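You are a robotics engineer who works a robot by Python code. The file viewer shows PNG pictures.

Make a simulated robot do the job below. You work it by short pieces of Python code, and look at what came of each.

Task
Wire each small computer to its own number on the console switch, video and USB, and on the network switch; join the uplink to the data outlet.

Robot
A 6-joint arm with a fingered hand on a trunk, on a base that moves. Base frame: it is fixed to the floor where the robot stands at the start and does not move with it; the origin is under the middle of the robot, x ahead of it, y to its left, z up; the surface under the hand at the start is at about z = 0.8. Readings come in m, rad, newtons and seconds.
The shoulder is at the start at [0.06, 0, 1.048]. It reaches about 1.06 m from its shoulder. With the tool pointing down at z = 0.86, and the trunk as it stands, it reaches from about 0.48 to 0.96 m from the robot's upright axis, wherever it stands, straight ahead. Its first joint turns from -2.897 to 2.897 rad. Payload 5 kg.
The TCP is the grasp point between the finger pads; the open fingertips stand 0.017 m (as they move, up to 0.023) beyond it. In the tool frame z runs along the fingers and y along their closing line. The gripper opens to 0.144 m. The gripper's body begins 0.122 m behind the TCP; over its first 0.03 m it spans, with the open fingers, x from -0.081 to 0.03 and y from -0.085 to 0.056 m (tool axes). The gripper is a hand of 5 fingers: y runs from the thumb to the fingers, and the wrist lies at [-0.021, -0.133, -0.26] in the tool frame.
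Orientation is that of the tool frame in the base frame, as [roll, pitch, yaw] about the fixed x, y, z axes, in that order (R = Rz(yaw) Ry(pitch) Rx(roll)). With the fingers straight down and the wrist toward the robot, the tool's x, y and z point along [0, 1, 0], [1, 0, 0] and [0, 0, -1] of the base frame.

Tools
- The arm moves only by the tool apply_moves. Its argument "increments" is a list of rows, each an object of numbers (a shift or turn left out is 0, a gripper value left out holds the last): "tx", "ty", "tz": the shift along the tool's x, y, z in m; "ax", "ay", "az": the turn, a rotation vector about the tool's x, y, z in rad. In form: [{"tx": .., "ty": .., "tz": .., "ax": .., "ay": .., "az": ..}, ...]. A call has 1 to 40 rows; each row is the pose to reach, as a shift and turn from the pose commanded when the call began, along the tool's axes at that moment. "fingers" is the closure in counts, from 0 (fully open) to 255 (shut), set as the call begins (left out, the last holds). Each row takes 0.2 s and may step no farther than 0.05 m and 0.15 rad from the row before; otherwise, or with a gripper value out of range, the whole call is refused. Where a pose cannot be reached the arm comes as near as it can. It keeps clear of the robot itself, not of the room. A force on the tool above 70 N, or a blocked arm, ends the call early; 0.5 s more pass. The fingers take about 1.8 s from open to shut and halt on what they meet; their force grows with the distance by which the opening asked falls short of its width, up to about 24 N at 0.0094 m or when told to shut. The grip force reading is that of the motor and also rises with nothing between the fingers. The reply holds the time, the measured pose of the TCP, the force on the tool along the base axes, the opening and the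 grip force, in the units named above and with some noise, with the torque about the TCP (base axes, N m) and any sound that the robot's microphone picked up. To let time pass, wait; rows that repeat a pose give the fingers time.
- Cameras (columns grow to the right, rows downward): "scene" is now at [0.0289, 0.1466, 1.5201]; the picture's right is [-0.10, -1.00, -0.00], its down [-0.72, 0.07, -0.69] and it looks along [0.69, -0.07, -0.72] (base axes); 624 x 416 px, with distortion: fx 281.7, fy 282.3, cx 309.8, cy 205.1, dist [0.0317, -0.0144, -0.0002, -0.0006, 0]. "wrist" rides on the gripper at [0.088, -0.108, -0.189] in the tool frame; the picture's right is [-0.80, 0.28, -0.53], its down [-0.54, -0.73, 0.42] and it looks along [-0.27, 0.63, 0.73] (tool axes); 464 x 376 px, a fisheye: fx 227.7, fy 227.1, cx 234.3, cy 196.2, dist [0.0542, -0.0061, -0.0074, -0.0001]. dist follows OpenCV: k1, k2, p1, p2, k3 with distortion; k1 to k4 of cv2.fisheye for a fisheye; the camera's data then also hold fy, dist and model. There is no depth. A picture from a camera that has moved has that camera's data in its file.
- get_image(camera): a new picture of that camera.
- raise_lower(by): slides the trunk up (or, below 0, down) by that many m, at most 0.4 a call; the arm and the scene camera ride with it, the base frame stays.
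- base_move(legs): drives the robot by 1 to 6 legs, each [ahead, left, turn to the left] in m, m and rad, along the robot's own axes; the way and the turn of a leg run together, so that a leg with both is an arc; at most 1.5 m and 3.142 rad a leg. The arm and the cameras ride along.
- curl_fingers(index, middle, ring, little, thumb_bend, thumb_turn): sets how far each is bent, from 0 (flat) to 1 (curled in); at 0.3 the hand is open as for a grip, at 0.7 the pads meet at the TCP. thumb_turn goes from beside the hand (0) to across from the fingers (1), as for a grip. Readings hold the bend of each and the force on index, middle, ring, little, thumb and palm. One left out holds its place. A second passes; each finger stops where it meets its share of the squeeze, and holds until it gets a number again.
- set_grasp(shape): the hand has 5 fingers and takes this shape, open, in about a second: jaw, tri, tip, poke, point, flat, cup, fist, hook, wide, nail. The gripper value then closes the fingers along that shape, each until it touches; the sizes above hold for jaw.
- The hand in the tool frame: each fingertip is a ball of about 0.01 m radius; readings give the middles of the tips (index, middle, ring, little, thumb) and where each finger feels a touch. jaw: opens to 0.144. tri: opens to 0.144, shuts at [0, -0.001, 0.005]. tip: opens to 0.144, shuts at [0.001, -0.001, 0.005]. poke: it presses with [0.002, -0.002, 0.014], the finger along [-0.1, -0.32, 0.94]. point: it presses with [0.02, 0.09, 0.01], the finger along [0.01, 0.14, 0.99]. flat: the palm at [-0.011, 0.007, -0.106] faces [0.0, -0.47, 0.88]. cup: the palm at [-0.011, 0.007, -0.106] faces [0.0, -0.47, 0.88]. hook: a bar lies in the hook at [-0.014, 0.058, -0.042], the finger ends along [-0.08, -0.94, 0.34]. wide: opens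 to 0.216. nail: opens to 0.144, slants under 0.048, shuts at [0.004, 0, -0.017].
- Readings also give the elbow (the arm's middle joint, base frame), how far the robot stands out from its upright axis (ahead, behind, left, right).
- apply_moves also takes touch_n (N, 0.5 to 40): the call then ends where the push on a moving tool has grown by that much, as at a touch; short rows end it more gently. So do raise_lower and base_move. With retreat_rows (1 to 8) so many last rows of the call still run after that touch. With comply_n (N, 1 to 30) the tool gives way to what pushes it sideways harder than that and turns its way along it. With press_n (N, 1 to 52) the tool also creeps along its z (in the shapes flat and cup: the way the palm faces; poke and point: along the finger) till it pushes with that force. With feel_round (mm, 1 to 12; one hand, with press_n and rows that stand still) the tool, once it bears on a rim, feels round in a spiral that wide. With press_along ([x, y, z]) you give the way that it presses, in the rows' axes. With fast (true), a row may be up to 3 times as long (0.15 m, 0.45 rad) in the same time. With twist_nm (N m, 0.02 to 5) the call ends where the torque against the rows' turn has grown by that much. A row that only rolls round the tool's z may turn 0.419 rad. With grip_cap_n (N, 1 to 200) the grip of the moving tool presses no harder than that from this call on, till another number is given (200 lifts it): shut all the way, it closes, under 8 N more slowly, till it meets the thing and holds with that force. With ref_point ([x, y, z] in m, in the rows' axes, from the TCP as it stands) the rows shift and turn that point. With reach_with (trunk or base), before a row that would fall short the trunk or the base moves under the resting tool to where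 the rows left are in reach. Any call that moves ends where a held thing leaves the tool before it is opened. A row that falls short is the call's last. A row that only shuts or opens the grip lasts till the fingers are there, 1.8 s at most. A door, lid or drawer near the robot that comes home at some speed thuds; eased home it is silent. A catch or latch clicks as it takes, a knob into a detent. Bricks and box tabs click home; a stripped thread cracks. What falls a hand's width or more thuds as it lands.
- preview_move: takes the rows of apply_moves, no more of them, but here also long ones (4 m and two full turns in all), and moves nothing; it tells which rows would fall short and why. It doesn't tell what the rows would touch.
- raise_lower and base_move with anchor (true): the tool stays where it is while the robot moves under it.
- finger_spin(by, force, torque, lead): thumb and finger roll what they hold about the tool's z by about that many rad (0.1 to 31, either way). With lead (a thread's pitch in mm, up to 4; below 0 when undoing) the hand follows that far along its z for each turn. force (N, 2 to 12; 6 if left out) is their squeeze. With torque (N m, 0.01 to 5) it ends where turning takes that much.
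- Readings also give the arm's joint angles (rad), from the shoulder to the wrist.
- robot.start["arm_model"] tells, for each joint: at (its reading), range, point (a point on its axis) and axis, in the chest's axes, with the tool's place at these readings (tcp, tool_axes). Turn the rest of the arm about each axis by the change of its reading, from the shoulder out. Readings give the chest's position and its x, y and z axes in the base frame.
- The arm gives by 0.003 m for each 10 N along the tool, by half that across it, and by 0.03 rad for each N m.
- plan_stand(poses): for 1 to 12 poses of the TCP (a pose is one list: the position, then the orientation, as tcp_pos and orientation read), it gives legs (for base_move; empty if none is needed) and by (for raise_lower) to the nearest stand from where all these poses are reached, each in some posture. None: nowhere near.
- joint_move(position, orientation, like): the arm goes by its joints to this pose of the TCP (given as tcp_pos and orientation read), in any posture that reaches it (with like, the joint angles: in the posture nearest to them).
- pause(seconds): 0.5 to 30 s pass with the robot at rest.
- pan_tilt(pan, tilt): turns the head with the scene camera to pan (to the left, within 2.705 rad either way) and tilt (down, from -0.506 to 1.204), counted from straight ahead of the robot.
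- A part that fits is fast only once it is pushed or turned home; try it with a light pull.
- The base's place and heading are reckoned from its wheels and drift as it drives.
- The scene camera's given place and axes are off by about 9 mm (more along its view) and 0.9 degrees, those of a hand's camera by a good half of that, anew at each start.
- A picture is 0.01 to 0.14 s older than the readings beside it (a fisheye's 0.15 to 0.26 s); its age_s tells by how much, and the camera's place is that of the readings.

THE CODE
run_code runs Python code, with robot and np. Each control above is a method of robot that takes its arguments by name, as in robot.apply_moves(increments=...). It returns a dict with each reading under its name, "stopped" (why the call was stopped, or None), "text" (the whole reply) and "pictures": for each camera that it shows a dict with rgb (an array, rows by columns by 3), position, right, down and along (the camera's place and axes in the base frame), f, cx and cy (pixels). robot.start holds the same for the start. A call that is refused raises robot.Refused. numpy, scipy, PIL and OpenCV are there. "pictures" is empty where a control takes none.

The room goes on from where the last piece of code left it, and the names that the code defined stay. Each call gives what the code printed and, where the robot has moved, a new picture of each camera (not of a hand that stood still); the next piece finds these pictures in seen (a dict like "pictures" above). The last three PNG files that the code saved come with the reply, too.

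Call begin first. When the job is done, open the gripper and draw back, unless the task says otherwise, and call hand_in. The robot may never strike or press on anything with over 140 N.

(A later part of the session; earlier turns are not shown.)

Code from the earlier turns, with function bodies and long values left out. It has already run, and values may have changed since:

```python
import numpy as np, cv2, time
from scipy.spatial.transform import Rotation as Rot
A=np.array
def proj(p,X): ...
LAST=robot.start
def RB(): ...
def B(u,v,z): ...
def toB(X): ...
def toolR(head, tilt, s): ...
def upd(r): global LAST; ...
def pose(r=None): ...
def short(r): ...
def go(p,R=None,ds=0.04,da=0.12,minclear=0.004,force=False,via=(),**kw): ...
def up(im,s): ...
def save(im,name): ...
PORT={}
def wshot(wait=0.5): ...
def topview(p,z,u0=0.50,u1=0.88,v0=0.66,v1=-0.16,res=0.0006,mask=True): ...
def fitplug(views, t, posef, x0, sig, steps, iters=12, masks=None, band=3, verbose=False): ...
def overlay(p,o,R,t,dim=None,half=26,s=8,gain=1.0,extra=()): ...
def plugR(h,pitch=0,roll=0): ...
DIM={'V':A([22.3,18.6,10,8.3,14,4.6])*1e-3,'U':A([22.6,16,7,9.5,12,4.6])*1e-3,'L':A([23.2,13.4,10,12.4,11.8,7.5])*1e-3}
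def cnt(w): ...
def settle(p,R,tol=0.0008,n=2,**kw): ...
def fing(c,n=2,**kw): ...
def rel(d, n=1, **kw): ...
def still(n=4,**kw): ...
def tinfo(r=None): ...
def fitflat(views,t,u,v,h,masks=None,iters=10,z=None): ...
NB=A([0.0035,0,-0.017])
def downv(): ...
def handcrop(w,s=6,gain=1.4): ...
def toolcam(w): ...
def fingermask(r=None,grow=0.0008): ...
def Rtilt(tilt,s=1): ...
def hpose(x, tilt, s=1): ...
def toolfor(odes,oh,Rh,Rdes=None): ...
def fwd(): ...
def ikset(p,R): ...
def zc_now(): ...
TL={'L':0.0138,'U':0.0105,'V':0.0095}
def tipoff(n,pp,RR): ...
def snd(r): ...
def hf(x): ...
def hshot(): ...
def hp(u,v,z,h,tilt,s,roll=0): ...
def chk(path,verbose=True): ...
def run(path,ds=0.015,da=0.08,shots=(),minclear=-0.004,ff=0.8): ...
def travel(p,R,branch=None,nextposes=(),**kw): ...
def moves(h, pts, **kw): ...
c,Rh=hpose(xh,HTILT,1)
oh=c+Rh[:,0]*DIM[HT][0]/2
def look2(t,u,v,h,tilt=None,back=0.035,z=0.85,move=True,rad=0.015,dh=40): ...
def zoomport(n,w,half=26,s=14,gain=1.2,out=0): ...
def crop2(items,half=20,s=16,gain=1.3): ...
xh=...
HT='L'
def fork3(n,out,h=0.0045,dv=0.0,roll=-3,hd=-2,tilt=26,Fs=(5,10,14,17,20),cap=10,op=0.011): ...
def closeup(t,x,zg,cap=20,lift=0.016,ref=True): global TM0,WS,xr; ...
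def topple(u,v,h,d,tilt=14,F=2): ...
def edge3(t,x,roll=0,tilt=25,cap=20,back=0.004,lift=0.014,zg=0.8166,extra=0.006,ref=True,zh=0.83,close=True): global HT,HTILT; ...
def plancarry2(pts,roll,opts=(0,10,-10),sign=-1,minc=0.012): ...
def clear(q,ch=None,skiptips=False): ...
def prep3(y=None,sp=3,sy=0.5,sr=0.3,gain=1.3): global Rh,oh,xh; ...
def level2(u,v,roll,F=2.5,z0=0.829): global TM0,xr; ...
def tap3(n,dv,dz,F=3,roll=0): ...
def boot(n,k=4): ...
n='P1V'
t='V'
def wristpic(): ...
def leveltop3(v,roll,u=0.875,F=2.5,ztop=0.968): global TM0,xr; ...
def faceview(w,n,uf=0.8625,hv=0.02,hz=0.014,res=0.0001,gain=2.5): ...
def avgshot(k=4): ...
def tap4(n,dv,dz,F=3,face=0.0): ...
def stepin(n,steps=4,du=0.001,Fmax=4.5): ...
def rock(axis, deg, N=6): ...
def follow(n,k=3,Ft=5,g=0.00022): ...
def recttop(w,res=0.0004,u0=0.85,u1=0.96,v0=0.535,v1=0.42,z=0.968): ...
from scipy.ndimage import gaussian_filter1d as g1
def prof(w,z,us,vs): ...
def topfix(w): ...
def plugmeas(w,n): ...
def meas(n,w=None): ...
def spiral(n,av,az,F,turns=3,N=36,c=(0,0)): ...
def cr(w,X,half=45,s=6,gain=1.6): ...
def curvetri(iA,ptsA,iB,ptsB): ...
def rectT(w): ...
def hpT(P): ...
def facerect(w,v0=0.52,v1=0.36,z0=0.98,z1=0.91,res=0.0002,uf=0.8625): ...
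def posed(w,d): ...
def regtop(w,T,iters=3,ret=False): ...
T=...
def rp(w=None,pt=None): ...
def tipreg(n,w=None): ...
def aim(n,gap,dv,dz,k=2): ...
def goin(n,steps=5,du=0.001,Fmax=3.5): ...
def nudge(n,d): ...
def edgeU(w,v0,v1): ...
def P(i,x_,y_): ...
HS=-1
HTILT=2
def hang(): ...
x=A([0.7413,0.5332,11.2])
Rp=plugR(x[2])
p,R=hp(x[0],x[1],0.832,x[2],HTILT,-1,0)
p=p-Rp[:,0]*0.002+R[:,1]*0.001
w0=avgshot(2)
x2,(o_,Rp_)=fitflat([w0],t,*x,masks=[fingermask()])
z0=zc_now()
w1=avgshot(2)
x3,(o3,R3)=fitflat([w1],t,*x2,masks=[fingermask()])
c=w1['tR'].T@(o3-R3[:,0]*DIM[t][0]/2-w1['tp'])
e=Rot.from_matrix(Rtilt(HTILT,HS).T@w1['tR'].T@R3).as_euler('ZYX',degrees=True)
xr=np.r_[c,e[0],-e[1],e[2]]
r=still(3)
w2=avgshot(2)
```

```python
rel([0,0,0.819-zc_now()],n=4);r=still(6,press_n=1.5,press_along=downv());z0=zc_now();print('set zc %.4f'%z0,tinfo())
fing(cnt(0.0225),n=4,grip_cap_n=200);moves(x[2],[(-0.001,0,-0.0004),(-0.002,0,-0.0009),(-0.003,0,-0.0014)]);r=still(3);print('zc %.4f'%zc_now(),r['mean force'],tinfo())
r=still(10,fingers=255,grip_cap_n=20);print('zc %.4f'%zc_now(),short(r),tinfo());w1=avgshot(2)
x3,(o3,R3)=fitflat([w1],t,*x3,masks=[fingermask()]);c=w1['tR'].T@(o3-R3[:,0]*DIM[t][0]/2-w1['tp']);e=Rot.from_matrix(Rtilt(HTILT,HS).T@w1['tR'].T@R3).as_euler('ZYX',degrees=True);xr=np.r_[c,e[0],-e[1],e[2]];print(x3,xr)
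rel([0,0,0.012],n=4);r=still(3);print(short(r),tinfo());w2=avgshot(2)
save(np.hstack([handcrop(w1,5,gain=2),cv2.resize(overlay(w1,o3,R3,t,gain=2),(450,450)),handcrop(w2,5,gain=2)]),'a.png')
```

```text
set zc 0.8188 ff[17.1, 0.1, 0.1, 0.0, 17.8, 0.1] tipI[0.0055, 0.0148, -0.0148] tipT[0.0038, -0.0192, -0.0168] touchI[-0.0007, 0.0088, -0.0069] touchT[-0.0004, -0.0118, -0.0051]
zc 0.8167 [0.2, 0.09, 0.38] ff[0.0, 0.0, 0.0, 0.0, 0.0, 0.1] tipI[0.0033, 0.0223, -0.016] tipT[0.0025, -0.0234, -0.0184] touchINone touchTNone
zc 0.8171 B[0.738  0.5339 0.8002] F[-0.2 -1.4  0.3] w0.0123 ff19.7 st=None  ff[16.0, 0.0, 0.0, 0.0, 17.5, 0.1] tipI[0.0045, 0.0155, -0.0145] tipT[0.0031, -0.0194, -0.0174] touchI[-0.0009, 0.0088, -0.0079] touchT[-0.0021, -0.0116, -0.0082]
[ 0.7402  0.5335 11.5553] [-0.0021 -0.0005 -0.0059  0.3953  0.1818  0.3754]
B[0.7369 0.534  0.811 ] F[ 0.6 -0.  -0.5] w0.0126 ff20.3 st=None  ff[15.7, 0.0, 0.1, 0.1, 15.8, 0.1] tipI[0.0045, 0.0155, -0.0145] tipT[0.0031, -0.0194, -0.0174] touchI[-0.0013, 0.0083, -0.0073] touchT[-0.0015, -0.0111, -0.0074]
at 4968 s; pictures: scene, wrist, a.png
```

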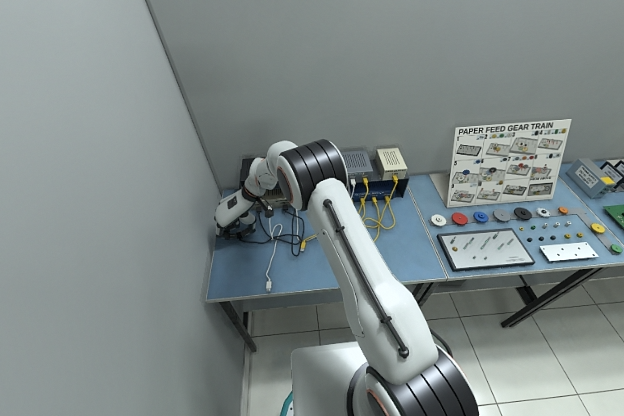

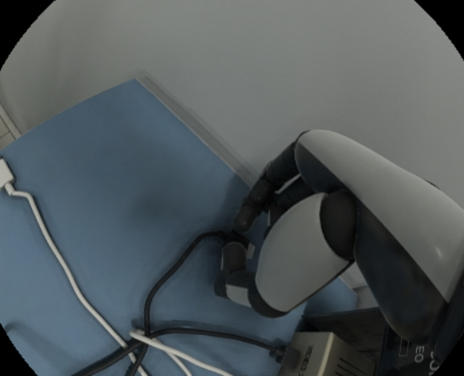

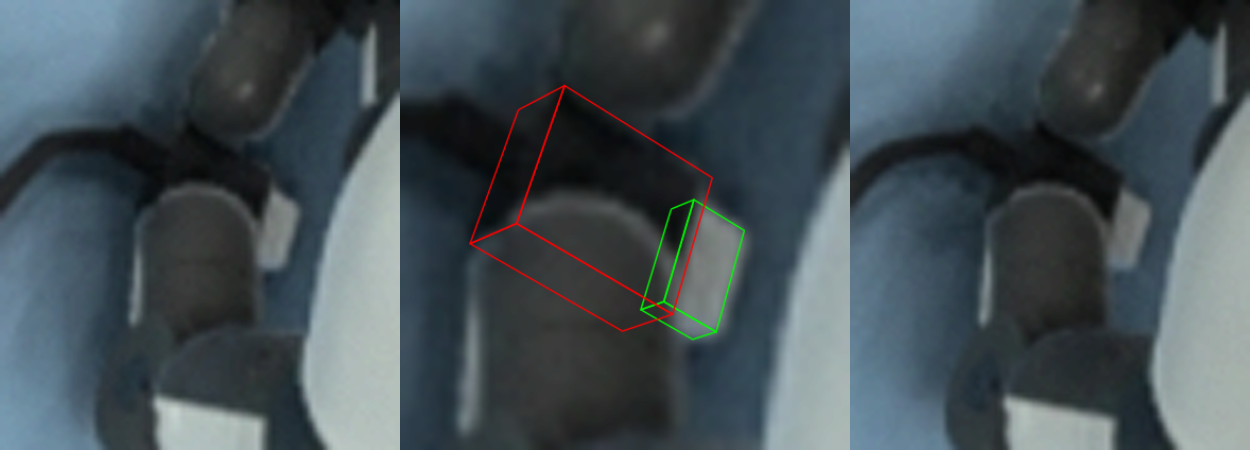

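```python
def setref(x_=None):
    global xh,oh,Rh
    xh=A(xr if x_ is None else x_).copy();c,Rh=hpose(xh,HTILT,HS);oh=c+Rh[:,0]*DIM[HT][0]/2
setref(xr);w_ref=w2;print(np.round(Rh,2),oh)
path=[hp(0.74,0.525,0.86,10,HTILT,-1,0),hp(0.76,0.50,0.91,5,HTILT,-1,0),hp(0.79,0.485,0.94,0,HTILT,-1,0),hp(0.82,0.482,0.943,0,HTILT,-1,0)]
ok=chk(path)
if ok: run(path,ds=0.008,da=0.04);w=avgshot(3);print(tinfo(),LAST['width'])
save(np.hstack([cv2.resize(overlay(toolcam(w_ref),oh,Rh,HT,gain=2),(450,450)),cv2.resize(overlay(toolcam(w),oh,Rh,HT,gain=2),(450,450)),cv2.resize(zoomport(n,w,half=40,s=6,gain=2),(450,450))]),'b.png')
```

```text
[[-1.    0.01 -0.03]
 [ 0.01  1.   -0.01]
 [ 0.03 -0.01 -1.  ]] [-0.0132 -0.0004 -0.0056]
True [-0.25  0.93  0.    1.17  0.46  1.14 -2.05] (0.026905625467261975, 'rack', 1) 0.08 every row is in reach

0 B[0.7432 0.5259 0.8445] F[ 0.3  0.4 -0.9] w0.0120 ff19.6 st=None  15.6 []
1 B[0.7667 0.4998 0.8926] F[-0.2 -0.1  1.3] w0.0119 ff20.4 st=None  15.6 []
2 B[0.7933 0.4849 0.9227] F[-0.3 -0.2 -0.2] w0.0119 ff19.9 st=None  15.5 []
3 B[0.8229 0.4815 0.9255] F[-0.1  0.1  0.1] w0.0119 ff20.0 st=None  15.4 []
ff[15.5, 0.1, 0.0, 0.1, 15.4, 0.1] tipI[0.0037, 0.0164, -0.0157] tipT[0.004, -0.0199, -0.0184] touchI[-0.0008, 0.0092, -0.008] touchT[-0.0013, -0.0108, -0.0072] 0.0119
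at 4976 s; pictures: scene, wrist, b.png
```

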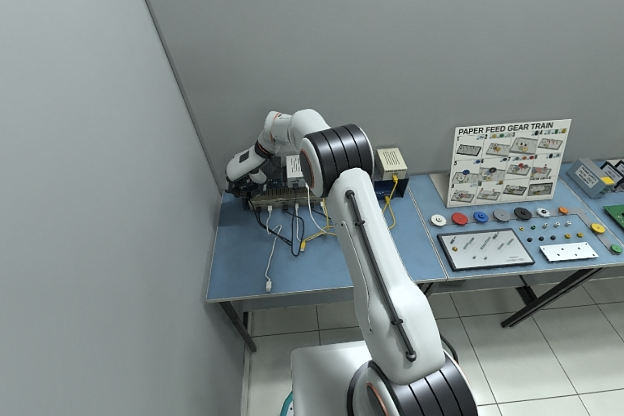

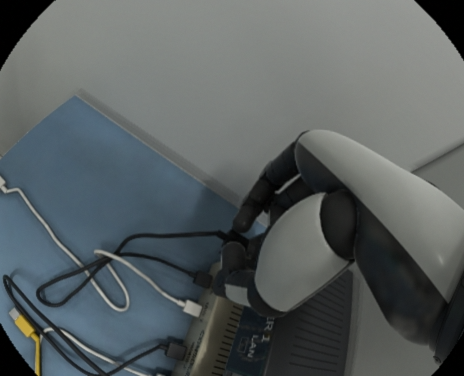

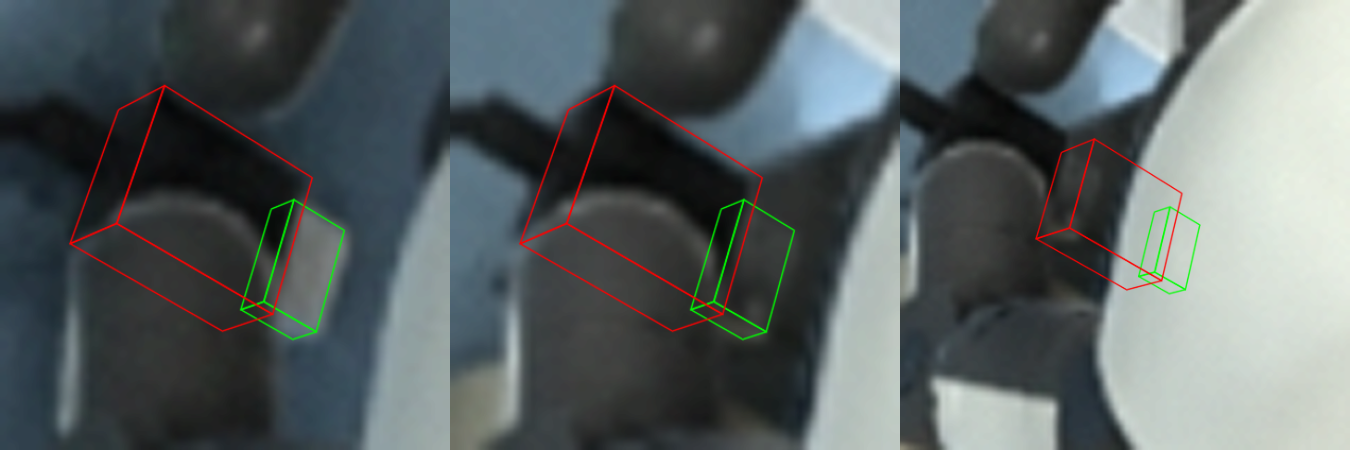

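```python
def handmask2():
    m=np.zeros((376,464),np.uint8)
    cv2.fillPoly(m,[A([(212,200),(260,150),(305,125),(464,160),(464,376),(400,350),(356,268),(300,312),(275,324),(250,314),(212,306)],np.int32)],255);return m
_fm=fingermask
def regtop2(w,iters=5):
    global fingermask
    fingermask=handmask2
    try: return regtop(w,T,iters=iters,ret=True)
    finally: fingermask=_fm
q,Pq,sd=regtop2(w);print(np.round(q['d']*1000,1),np.round(sd*1000,2),np.round(tipoff(n,w['tp'],w['tR'])*1000,1),np.round(tipoff(n,q['tp'],q['tR'])*1000,1))
go(*hp(0.82,0.475,0.997,0,HTILT,-1,0),ds=0.008);go(*hp(0.872,0.475,0.996,0,HTILT,-1,0),ds=0.008)
rel([0,0,-0.016],n=10,touch_n=1.2);r=still(6,press_n=1.5,press_along=downv());wl=avgshot(2);ql,Pl,sd=regtop2(wl)
print('zc %.4f'%zc_now(),r['mean force'],tinfo(),LAST['width'],LAST['finger_force']);print(toB(wl['tp']+wl['tR']@xh[:3]),toB(ql['tp']+ql['tR']@xh[:3]),np.round(sd*1000,2),hang())
save(np.hstack([((P_+0.4)/0.55*255).astype(np.uint8) for P_ in (Pq,Pl,T)]),'a.png');save(cv2.resize(overlay(toolcam(wl),oh,Rh,HT,gain=2),(450,450)),'b.png')
```

```text
[ 1.3  0.9 -0.4  1.5  4.   0.3] [0.22 0.11 0.2  1.59 1.27 1.02] [-16.6  -0.7  -0.3] [-15.3   0.2  -0.7]
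zc 0.9831 [-0.08, -0.2, 0.52] ff[16.9, 0.1, 0.1, 0.1, 16.6, 0.1] tipI[0.0039, 0.0162, -0.0158] tipT[0.0032, -0.0189, -0.0183] touchI[-0.001, 0.0085, -0.0081] touchT[-0.002, -0.011, -0.0072] 0.012 19.5
[0.8785 0.4754 0.9727] [0.8793 0.4767 0.9719] [0.28 0.17 0.45 2.83 2.3  1.53] [0.  0.2 0. ]
at 4985 s; pictures: scene, wrist, a.png, b.png
```

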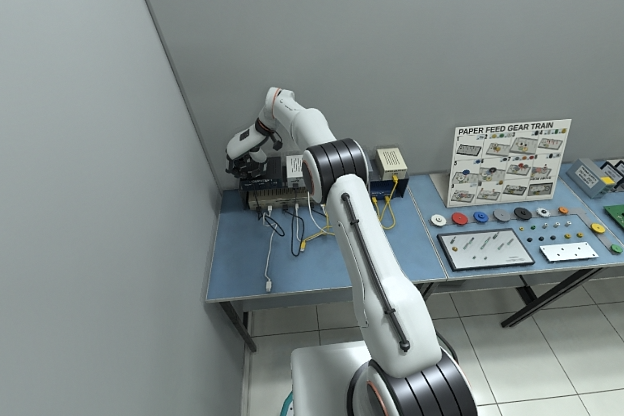

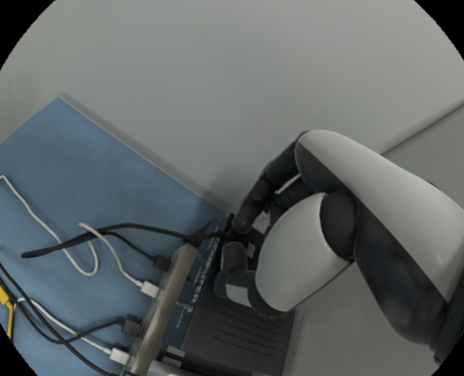

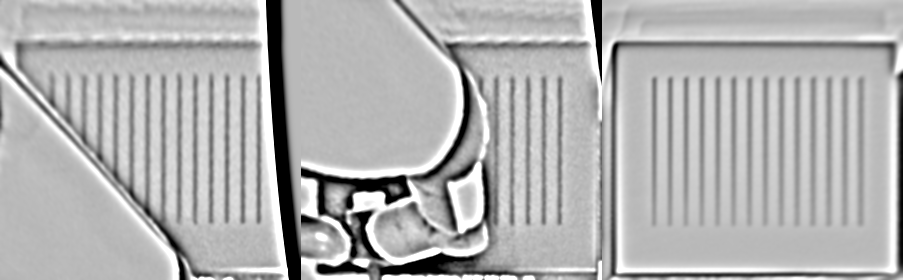

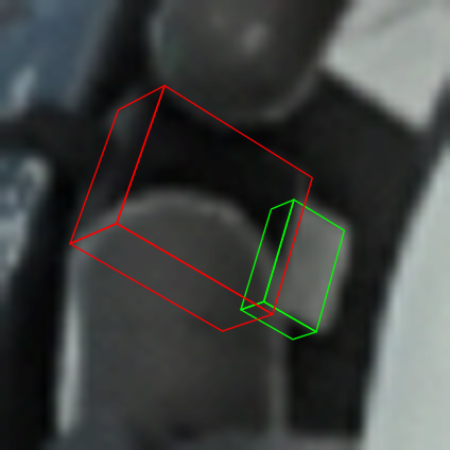

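```python
def tipreg(n,w=None):
    w=w or wshot(0.3);q=regtop2(w)[0] if HS<0 else regtop(w,T,iters=4);return tipoff(n,q['tp'],q['tR'])*1000,q
def rear(w):
    # place of the plug's rear edge along its axis, in the tool frame
    tc=toolcam(w);s=np.arange(-0.030,-0.014,0.0001);P_=[]
    for y_ in (0.0055,0.0065,0.0075):
        X=oh+np.outer(s,Rh[:,0])+Rh[:,1]*y_-Rh[:,2]*0.003;uv=proj(tc,X).astype(np.float32);P_.append(cv2.remap(w['rgb'].astype(np.float32).mean(2),uv[None,:,0],uv[None,:,1],cv2.INTER_CUBIC)[0])
    P_=g1(np.mean(P_,0),3);return s[np.gradient(P_).argmin()]*1000
def rep(n,tag=''):
    d,q=tipreg(n);F=toB(A(LAST.get('mean force',LAST['force'])));print(tag,np.round(d,1),'rear %.1f'%rear(q),hang(),np.round(F,1),'tI %.1f tT %.1f'%(LAST['fingertips'][0][0]*1000,LAST['fingertips'][4][0]*1000),LAST['width'],LAST['finger_force']);return d,F,q
def goin(n,steps=5,du=0.001,Fmax=3.5):
    for k in range(steps):
        rel([du,0,0],n=2);r=still(3);d,F,q=rep(n)
        if -F[0]>Fmax or LAST['width']<0.009: break
    return d,F,q
rel([0,0,0.008],n=3);rel([-0.052,0,0],n=6)
go(*hp(0.82,0.482,0.944,0,HTILT,-1,0),ds=0.006)
p,R=toolfor(PORT[n]+B(-TL[HT]-0.005,0,0),oh,Rh,plugR(0));go(p,R,ds=0.004,minclear=0)
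d=aim(n,1.5,0.2,0.0);rep(n);d,F,q=goin(n,steps=6);save(cv2.resize(overlay(toolcam(q),oh,Rh,HT,gain=2),(450,450)),'a.png')
```

```text
aim [-1.6  0.8 -0.1] [-0.3  0.4 -0.7]
 [-1.7  0.8 -0.1] rear -23.5 [-0.5  0.3 -0.7] [-0.1  0.2 -0.6] tI 3.9 tT 3.2 0.012 19.9
 [-1.2  0.9 -0.5] rear -23.7 [-0.5  0.3 -0.7] [-0.2  0.4 -0.1] tI 3.9 tT 3.2 0.012 19.6
 [-0.   1.  -0.8] rear -23.7 [-0.4  0.3 -0.7] [-0.6 -0.4  0.1] tI 3.9 tT 3.2 0.012 20.0
 [-0.  -2.7 -0.6] rear -23.5 [-0.3  0.2 -0.5] [-1.6  0.3 -0.1] tI 3.9 tT 3.2 0.012 19.9
 [1.5 0.8 1.3] rear -24.4 [-0.1  0.2 -0.7] [-3.2  1.2  0.6] tI 3.9 tT 3.2 0.012 20.3
 [1.9 1.2 1.5] rear -23.4 [-0.1  0.2 -0.5] [-3.4  0.5  1. ] tI 3.9 tT 3.2 0.012 19.8
 [2.5 1.7 1.6] rear -23.8 [-0.1  0.2 -0.5] [-6.6  0.2  1.4] tI 3.9 tT 4.3 0.012 19.8
at 5005 s; pictures: scene, wrist, a.png
```

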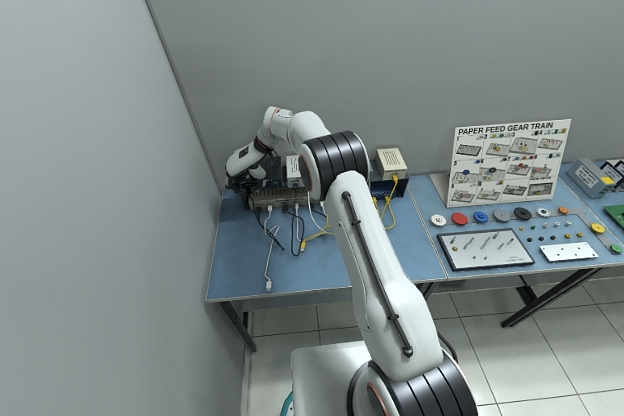

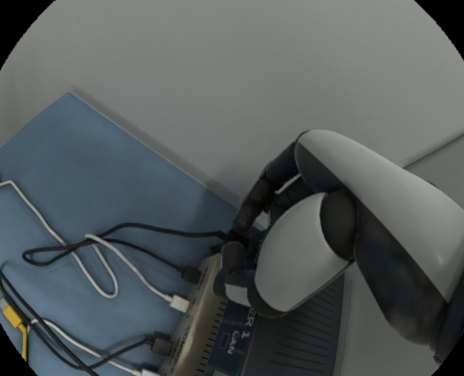

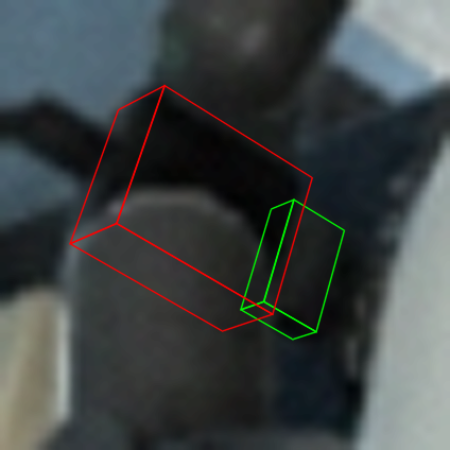

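```python
rel([-0.0003,0,0.0005],n=2);still(3);rep(n)
def turn2(axis,deg,F,N=8):
    p0,R0=pose();pt=oh+Rh[:,0]*TL[HT];a=R0.T@RB()[:,axis]*np.radians(deg)
    rows=[dict(ax=float(a[0]*k/N),ay=float(a[1]*k/N),az=float(a[2]*k/N)) for k in list(range(1,N+1))+[N,N,N]]
    r=upd(robot.apply_moves(increments=rows,ref_point=[float(c) for c in pt],press_n=F,press_along=fwd()));return rep(n,'turn %d %+.1f %s'%(axis,deg,snd(r)))
ims=[]
for deg in (-3,5.5,2.5):
    d,F,q=turn2(0,deg,6);ims.append(cv2.resize(overlay(toolcam(q),oh,Rh,HT,gain=2),(400,400)))
    if d[0]+(rear(q)+23.6)>3.6 or LAST['width']<0.0105: break
save(np.hstack(ims),'a.png')
```

```text
[2.5 1.7 1.5] rear -23.7 [-0.1  0.2 -0.5] [-6.5  0.2  1.6] tI 3.9 tT 4.3 0.012 20.2
turn 0 -3.0 [] [2.6 1.6 2.3] rear -24.5 [-0.4  0.2 -3.3] [-5.2  0.9  2.2] tI 3.9 tT 4.3 0.0117 20.1
turn 0 +5.5 [] [2.7 2.1 1.5] rear -22.4 [-0.   0.2  1.9] [-6.6  1.1  1.4] tI 3.9 tT 4.3 0.0117 19.9
at 5013 s; pictures: scene, wrist, a.png
```

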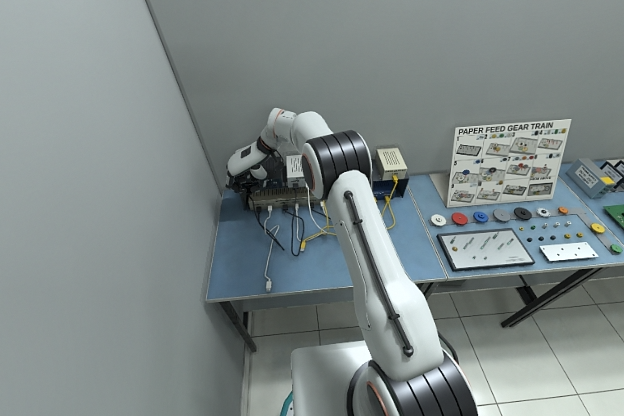

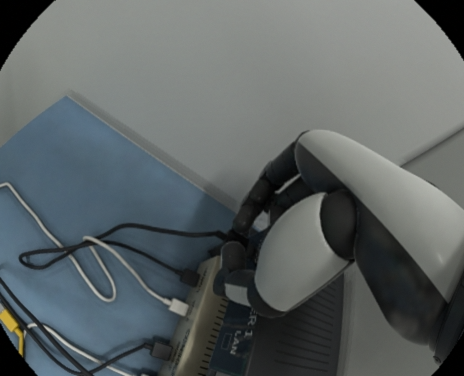

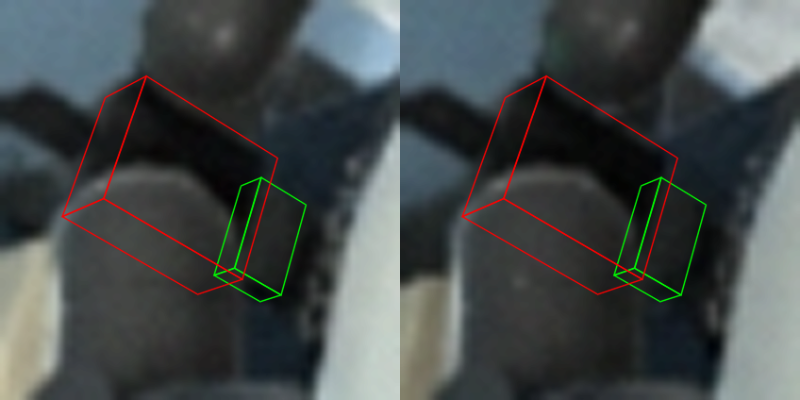

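```python
r=still(5);print(r['finger forces'],r['touch'],r['mean force'],r['torque'],LAST['fingertips']);p,R=pose()
Ts=[];Fs=[]
for i in range(12):
    r=still(1);Ts.append(r['torque']);Fs.append(r['force'])
Tm=toB(A(Ts).mean(0));Fm=toB(A(Fs).mean(0));print(Tm,Fm,'tip rel TCP',toB(R@(oh+Rh[:,0]*TL[HT])),'expected torque',np.cross(toB(R@(oh+Rh[:,0]*TL[HT])),Fm))
h=hshot();c=proj(h,PORT[n][None])[0].astype(int);save(crop2([(h,c)],half=30,s=12,gain=1.8),'a.png')
w=avgshot(4);save(np.clip(up(w['rgb'][200:376,170:370],5).astype(float)*2,0,255).astype(np.uint8),'b.png')
```

```text
[16.9, 2.5, 0.1, 0.1, 16.8, 0.0] [[-0.0015, 0.0087, -0.0071], [-0.0228, 0.0275, -0.0377], None, None, [-0.002, -0.0109, -0.0067]] [-6.24, 2.82, 1.45] [-0.02, -0.11, 0.06] [[0.0039, 0.0162, -0.0158], [-0.0117, -0.0031, -0.0832], [-0.0365, -0.0074, -0.0927], [-0.0528, -0.008, -0.0999], [0.0043, -0.0191, -0.0176]]
[-0.0086 -0.1157  0.08  ] [-6.7189  0.7517  1.325 ] tip rel TCP [ 0.0225 -0.0006  0.006 ] expected torque [-0.0053 -0.0702  0.0132]
at 5019 s; pictures: scene, wrist, a.png, b.png
```

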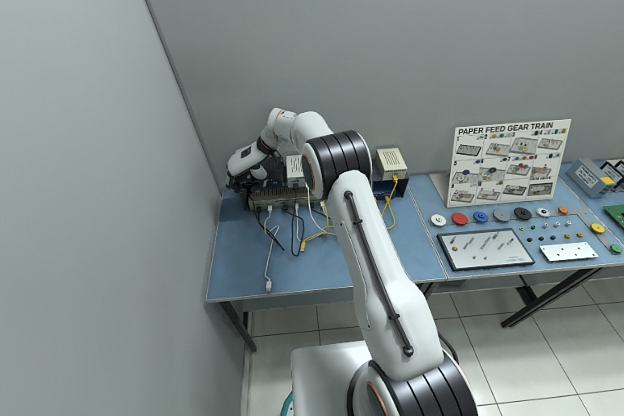

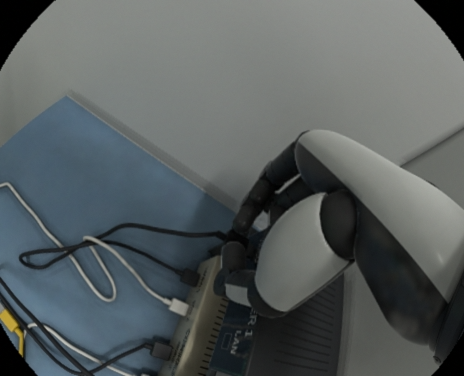

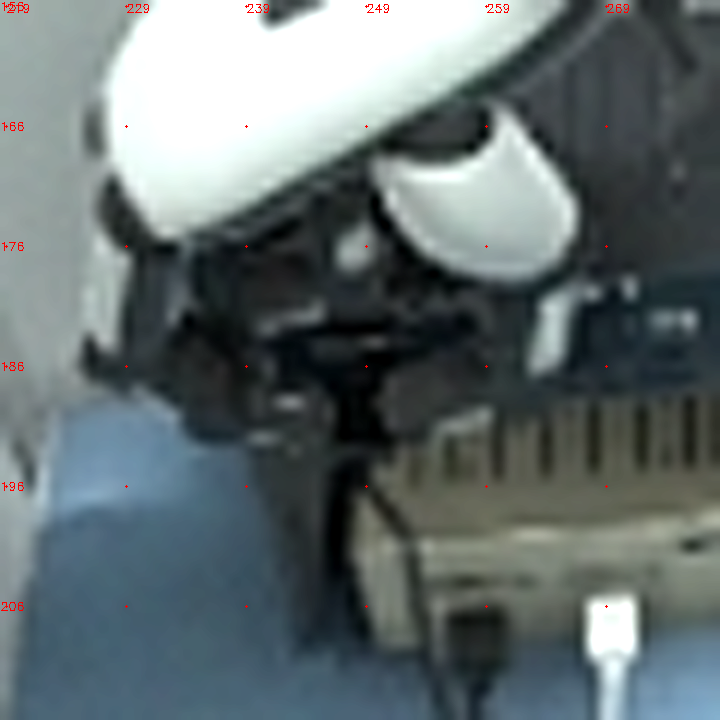

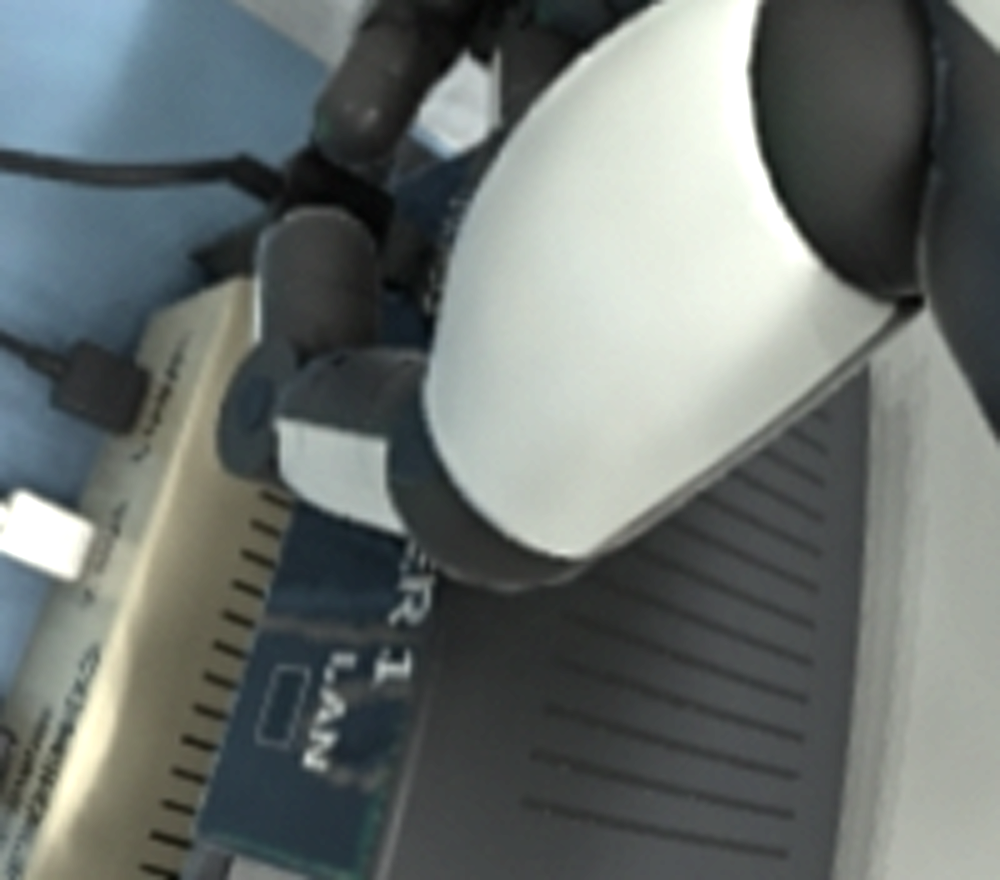

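```python
still(3,press_n=1,press_along=fwd());rel([-0.008,0,0],n=4);print(short(LAST),LAST['finger forces'])
path=[hp(0.79,0.487,0.94,0,HTILT,-1,0),hp(0.76,0.50,0.90,5,HTILT,-1,0),hp(0.742,0.525,0.85,10,HTILT,-1,0),hp(0.74,0.53,0.828,10,HTILT,-1,0)]
if chk(path): run(path,ds=0.008,da=0.04)
rel([0,0,0.819-zc_now()],n=4);r=still(7,press_n=1.5,press_along=downv());print('set zc %.4f'%zc_now(),tinfo());p,R=pose();c=toB(p+R@xh[:3]);print(c)
fing(cnt(0.0245),n=4,grip_cap_n=200);rel([0,0,0.012],n=3);w=avgshot(2)
x,(o_,Rp_)=fitflat([w],t,c[0],c[1],10,masks=[fingermask()]);print(x);save(overlay(w,o_,Rp_,t,gain=2),'a.png')
```

```text
B[0.8338 0.4827 0.9263] F[-0.5  0.8 -1.5] w0.0116 ff20.1 st=None  [16.9, 0.0, 0.0, 0.0, 16.4, 0.0]
True [-0.36  1.02  0.    1.32  0.63  0.99 -2.28] (0.03402227585904417, 'rack', 3) 0.09 every row is in reach

0 B[0.7934 0.4874 0.9235] F[-0.8  0.3 -0.3] w0.0116 ff19.9 st=None  16.7 []
1 B[0.7636 0.4984 0.8841] F[ 0.1  0.3 -0.6] w0.0116 ff20.0 st=None  16.0 []
2 B[0.7453 0.5266 0.8326] F[-0.2  0.4 -0.4] w0.0117 ff19.7 st=None  16.0 []
3 B[0.745  0.5304 0.8112] F[ 0.2 -0.8 -0.5] w0.0117 ff20.6 st=None  15.9 []
set zc 0.8195 ff[17.8, 0.0, 0.0, 0.0, 16.5, 0.0] tipI[0.005, 0.0154, -0.0149] tipT[0.0057, -0.0191, -0.0186] touchI[0.0011, 0.0089, -0.0077] touchT[-0.0003, -0.0112, -0.0065]
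[0.7455 0.5306 0.8086]
[ 0.749   0.5268 -5.2218]
at 5034 s; pictures: scene, wrist, a.png
```

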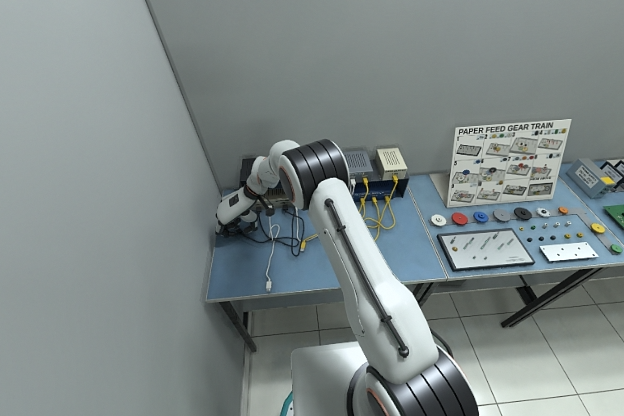

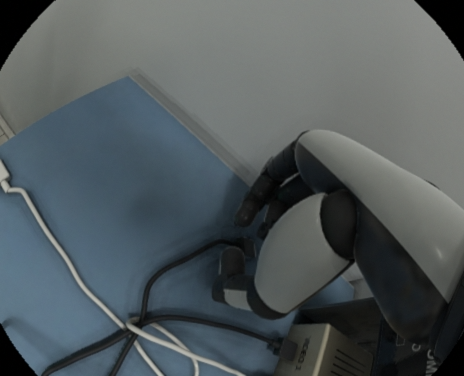

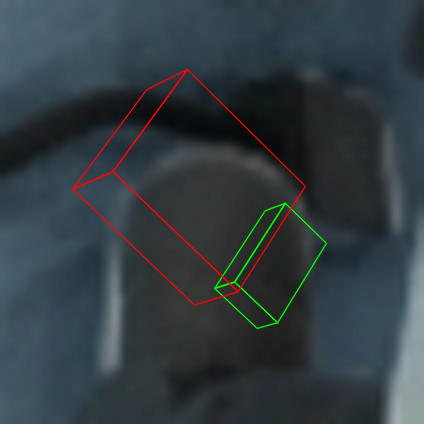

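```python
rel([0,0,0.025],n=4,fingers=cnt(0.036));go(*hp(0.785,0.535,0.865,10,12,-1,0),ds=0.01);w=avgshot(2)
x,im,w=look2(t,0.76,0.535,30,move=False,rad=0.02,dh=60);save(im,'a.png');save(topview(w,0.808,u0=0.66,u1=0.86,v0=0.62,v1=0.42,res=0.0003),'b.png')
```

```text
plug [ 0.7617  0.5413 23.4868] coarse [ 0.761  0.542 30.   ] 0.79
at 5038 s; pictures: scene, wrist, a.png, b.png
```

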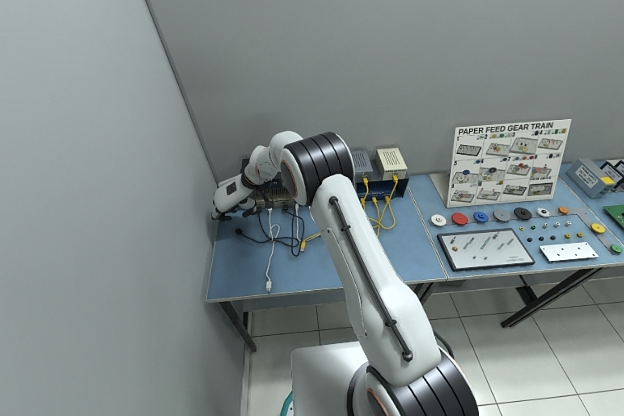

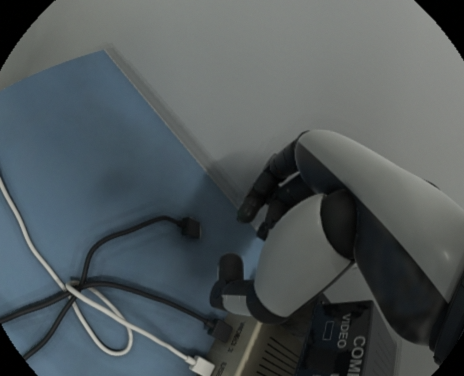

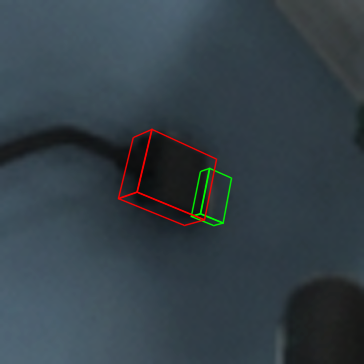

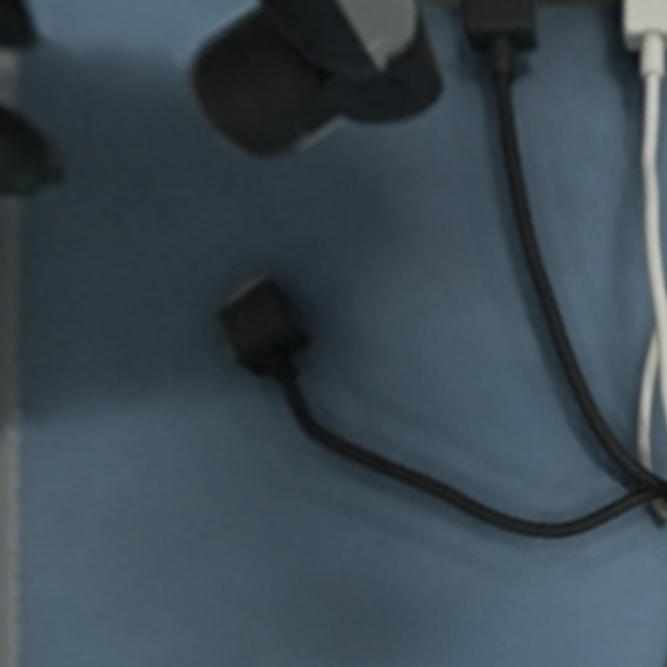

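```python
V3=[avgshot(3)]
go(*hp(0.76,0.50,0.90,10,12,-1,0),ds=0.015)
travel(*hp(0.745,0.49,0.875,-50,5,-1,0),branch=1);V3.append(avgshot(3));print(LAST['joint angles'],toB(V3[0]['position']),toB(V3[1]['position']))
h=hshot();V3.append(h)
c0=B(0.755,0.535,0.812);o=[cr(w,c0,half=35,s=8,gain=2.2) for w in V3[:2]];save(np.hstack([x_[0] for x_ in o]),'a.png');print([x_[1] for x_ in o])
```

```text
[-0.45, 0.67, 0.0, 1.848, 1.784, 0.084, -2.063] [0.6898 0.4132 1.0161] [0.6046 0.4957 1.0399]
[array([151, 192]), array([162, 176])]
at 5045 s; pictures: scene, wrist, a.png
```

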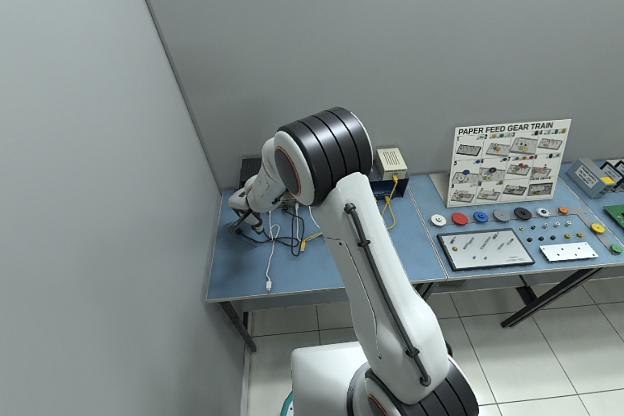

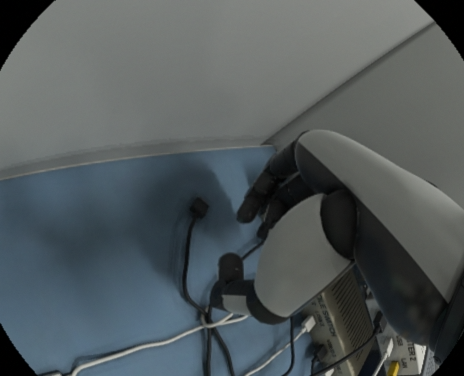

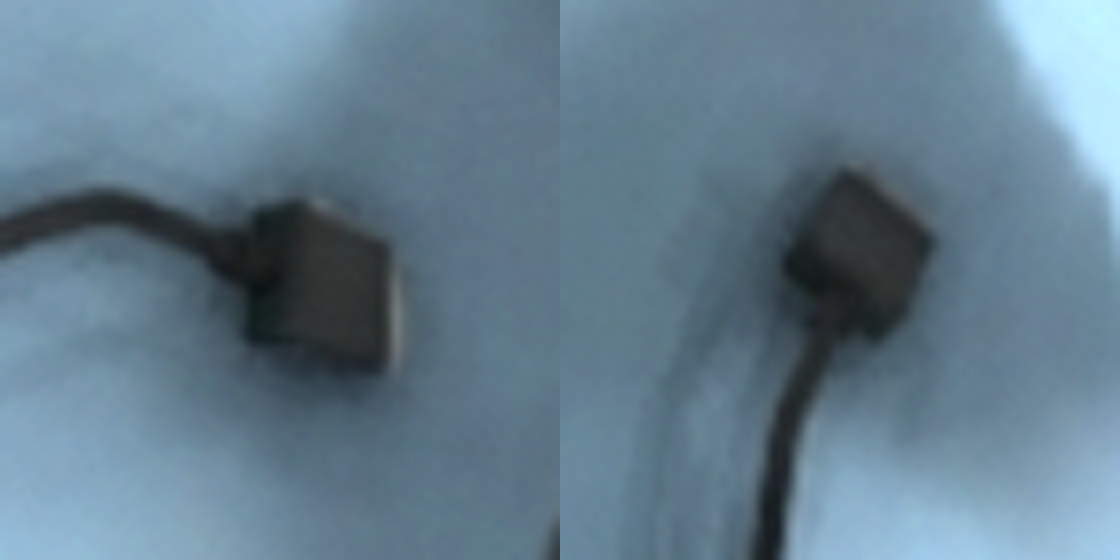

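```python
def pf6(x_,k):
    R=plugR(x_[3])@Rot.from_euler('YX',[-x_[4],x_[5]],degrees=True).as_matrix();return B(*x_[:3])+R[:,0]*DIM[t][0]/2,R,None
best=None
for p0_ in (-15,-25,-35):
    x6,sd=fitplug(V3[:2],t,pf6,[0.762,0.541,0.811,35,p0_,0],[.004,.004,.004,15,15,10],[.0004]*3+[2,2,2.5],iters=15,masks=[fingermask()]*2);print(np.round(x6,4),np.round(sd,4))
o6,R6,_=pf6(x6,0);save(np.hstack([overlay(w_,o6,R6,t,gain=2.2,half=30,s=8) for w_ in V3[:2]]),'a.png')
print('tip low z',(o6+R6[:,0]*0.009-R6[:,2]*0.0023)[2])
```

```text
[  0.7609   0.5392   0.8101  33.2871 -21.6761  -2.3185] [0.0001 0.0001 0.0002 0.5225 0.5761 1.0551]
[  0.7608   0.5391   0.8101  33.3149 -21.619   -2.5546] [0.0001 0.0001 0.0002 0.5246 0.5896 1.0728]
[  0.7608   0.5392   0.8101  33.5308 -21.8353  -2.0661] [0.0001 0.0001 0.0002 0.507  0.5708 1.1103]
tip low z 0.8004346292728117
at 5045 s; pictures: a.png
```

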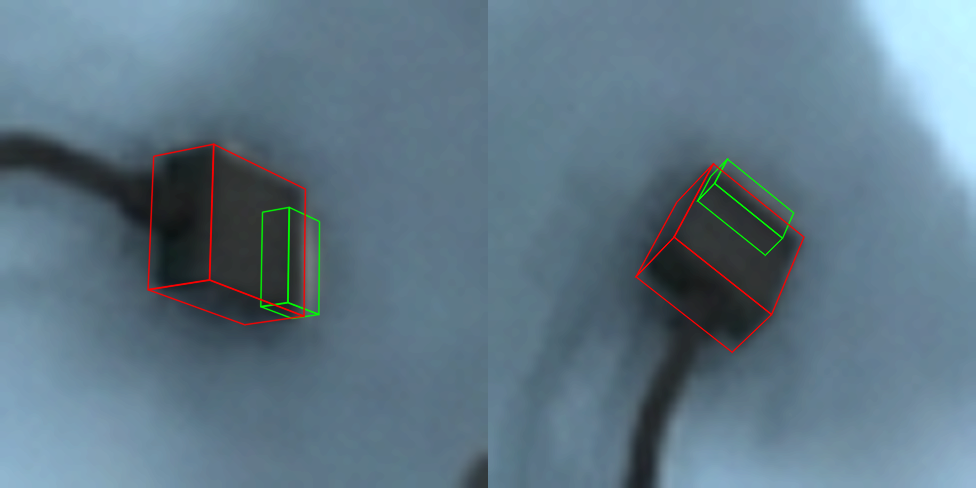

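```python
HTILT=10;hd=33.4
cp=B(*x6[:3])-R6[:,0]*0.003+R6[:,2]*0.0005;Rt=toolR(hd,HTILT,-1);pg=cp-Rt@A([0.0,-0.001,-0.0072])
print(toB(pg+Rt@NB),[(np.round(q[[4,5,6]],2).tolist(),clear(q,skiptips=True)) for q in ikset(pg,Rt)])
go(*hp(0.745,0.49,0.90,-50,5,-1,0),ds=0.015)
travel(pg+[0,0,0.04],Rt,branch=1,fingers=cnt(0.026),grip_cap_n=200);print(LAST['joint angles'])
go(pg+[0,0,0.012],Rt,ds=0.008);settle(pg+[0,0,0.012],Rt);rel([0,0,-0.012],n=6,touch_n=2);r=still(3);print('zc %.4f'%zc_now(),r['mean force'],tinfo());w0=wshot()
r=still(10,fingers=255,grip_cap_n=5);print(short(r),tinfo());w1=wshot()
r=still(12,press_n=2,press_along=downv());print('zc %.4f'%zc_now(),short(r),tinfo());w2=wshot()
save(np.hstack([handcrop(w_,5,gain=2.2) for w_ in (w0,w1,w2)]),'a.png')
```

```text
[0.7538 0.5357 0.8207] [([-2.0, -1.22, 1.17], (0.027340299146013478, 'rack', 9)), ([0.46, 1.22, -2.65], (0.02733777199157568, 'rack', 9))]
[-0.358, 1.047, 0.0, 1.171, 0.436, 1.251, -2.625]
zc 0.8185 [0.25, -0.08, -0.03] ff[0.0, 0.0, 0.0, 0.1, 0.1, 0.0] tipI[0.0042, 0.0229, -0.0161] tipT[0.003, -0.0246, -0.0179] touchINone touchTNone
B[0.7582 0.5383 0.8025] F[ 0.  -0.5  0.3] w0.0154 ff5.2 st=None  ff[3.6, 0.0, 0.1, 0.0, 3.8, 0.0] tipI[0.0034, 0.0165, -0.016] tipT[0.0031, -0.0207, -0.0185] touchI[0.0053, 0.0096, -0.0153] touchT[0.0034, -0.011, -0.0174]
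zc 0.8168 B[0.7575 0.5386 0.8007] F[-0.2 -1.4  2.1] w0.0155 ff4.8 st=None  ff[4.0, 0.1, 0.1, 0.1, 4.3, 0.0] tipI[0.0034, 0.0165, -0.016] tipT[0.0031, -0.0207, -0.0185] touchI[0.0038, 0.0085, -0.0153] touchT[0.0033, -0.0109, -0.0173]
at 5061 s; pictures: scene, wrist, a.png
```

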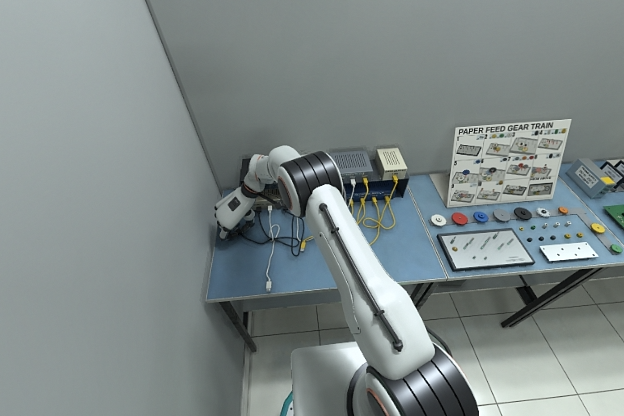

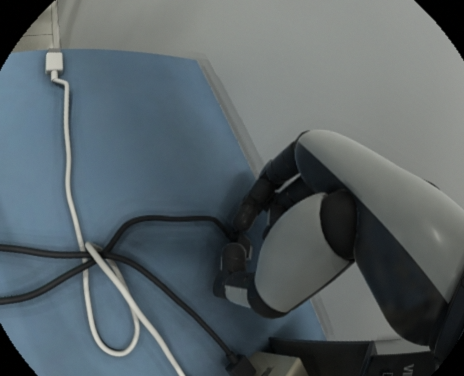

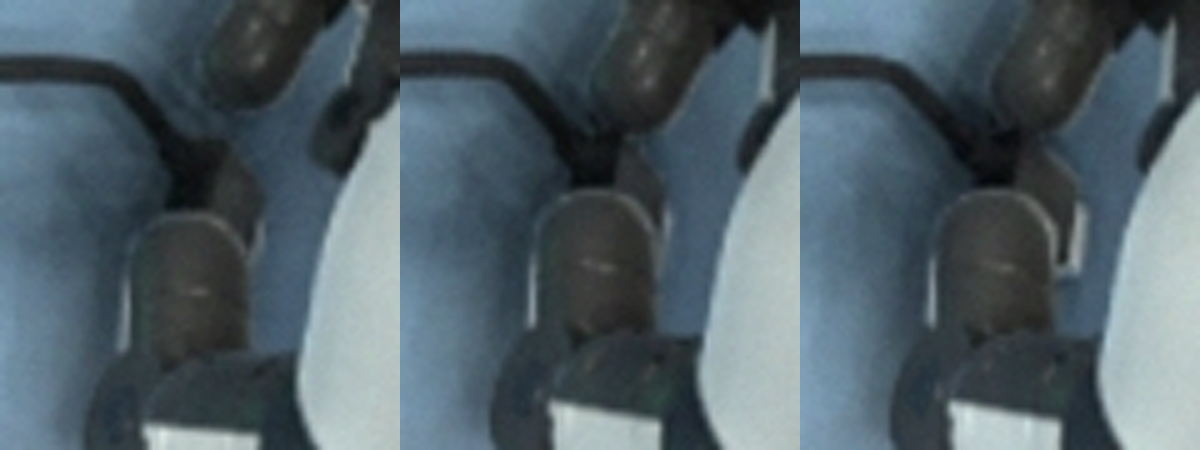

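```python
ims=[]
r=still(12,press_n=3.5,press_along=downv(),grip_cap_n=3);print('zc %.4f'%zc_now(),short(r),tinfo());ims.append(handcrop(wshot(),4,gain=2.2))
r=still(8,press_n=3.5,press_along=downv(),grip_cap_n=3);print('zc %.4f'%zc_now(),short(r),tinfo());ims.append(handcrop(wshot(),4,gain=2.2))
save(np.hstack(ims),'a.png')
```

```text
zc 0.8107 B[0.7575 0.539  0.7946] F[-0.4  0.5  4.2] w0.0157 ff3.5 st=None  ff[6.8, 0.1, 0.0, 0.1, 3.7, 0.0] tipI[0.0043, 0.016, -0.0171] tipT[0.0037, -0.0196, -0.0178] touchI[0.0062, 0.0093, -0.0093] touchT[0.005, -0.0107, -0.0168]
zc 0.8115 B[0.7577 0.5402 0.7954] F[ 0.1 -0.3  4.1] w0.0148 ff2.6 st=None  ff[6.4, 0.1, 0.1, 0.0, 2.6, 0.0] tipI[0.005, 0.017, -0.0154] tipT[0.0025, -0.0199, -0.0181] touchI[0.0073, 0.0099, -0.01] touchT[0.0036, -0.0118, -0.0163]
at 5066 s; pictures: scene, wrist, a.png
```

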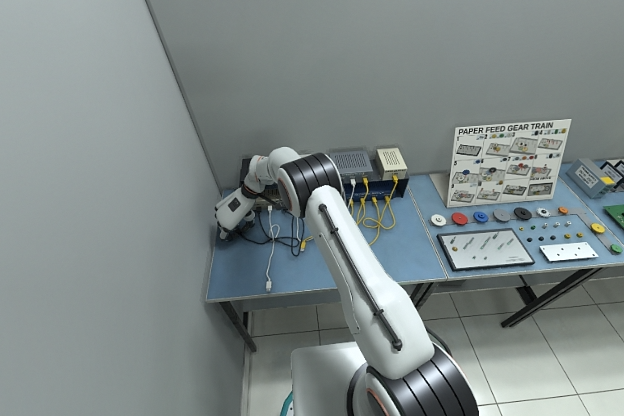

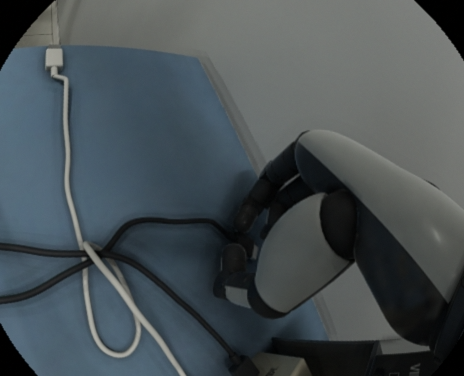

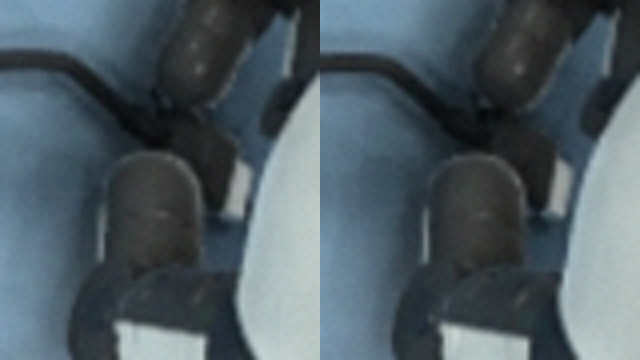

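```python
rel([0,0,0.001],n=1);fing(cnt(0.022),n=5,grip_cap_n=200);rel([0,0,0.004],n=2);r=still(3);print('zc %.4f'%zc_now(),tinfo());w=avgshot(3)
x6,sd=fitplug([w],t,lambda x_,k:pf6([x_[0],x_[1],0.805+0.0135*np.sin(np.radians(abs(x_[3]))),x_[2],x_[3],0],k),[0.765,0.545,33,-2],[.004,.004,10,6],[.0004]*2+[2,2],iters=15,masks=[fingermask()]);print(x6,sd)
o6,R6,_=pf6([x6[0],x6[1],0.805+0.0135*np.sin(np.radians(abs(x6[3]))),x6[2],x6[3],0],0);print(w['tR'].T@(o6-R6[:,0]*0.011-w['tp']))
save(np.hstack([handcrop(w,5,gain=2.2),cv2.resize(overlay(w,o6,R6,t,gain=2.2),(450,450))]),'a.png')
```

```text
zc 0.8149 ff[0.0, 0.1, 0.0, 0.1, 0.0, 0.0] tipI[0.0046, 0.0224, -0.0162] tipT[0.0023, -0.0232, -0.0183] touchINone touchTNone
[  0.7653   0.5419  38.0985 -20.398 ] [0.0002 0.0002 0.7282 0.5047]
[-0.0105 -0.0016 -0.0093]
at 5072 s; pictures: scene, wrist, a.png
```

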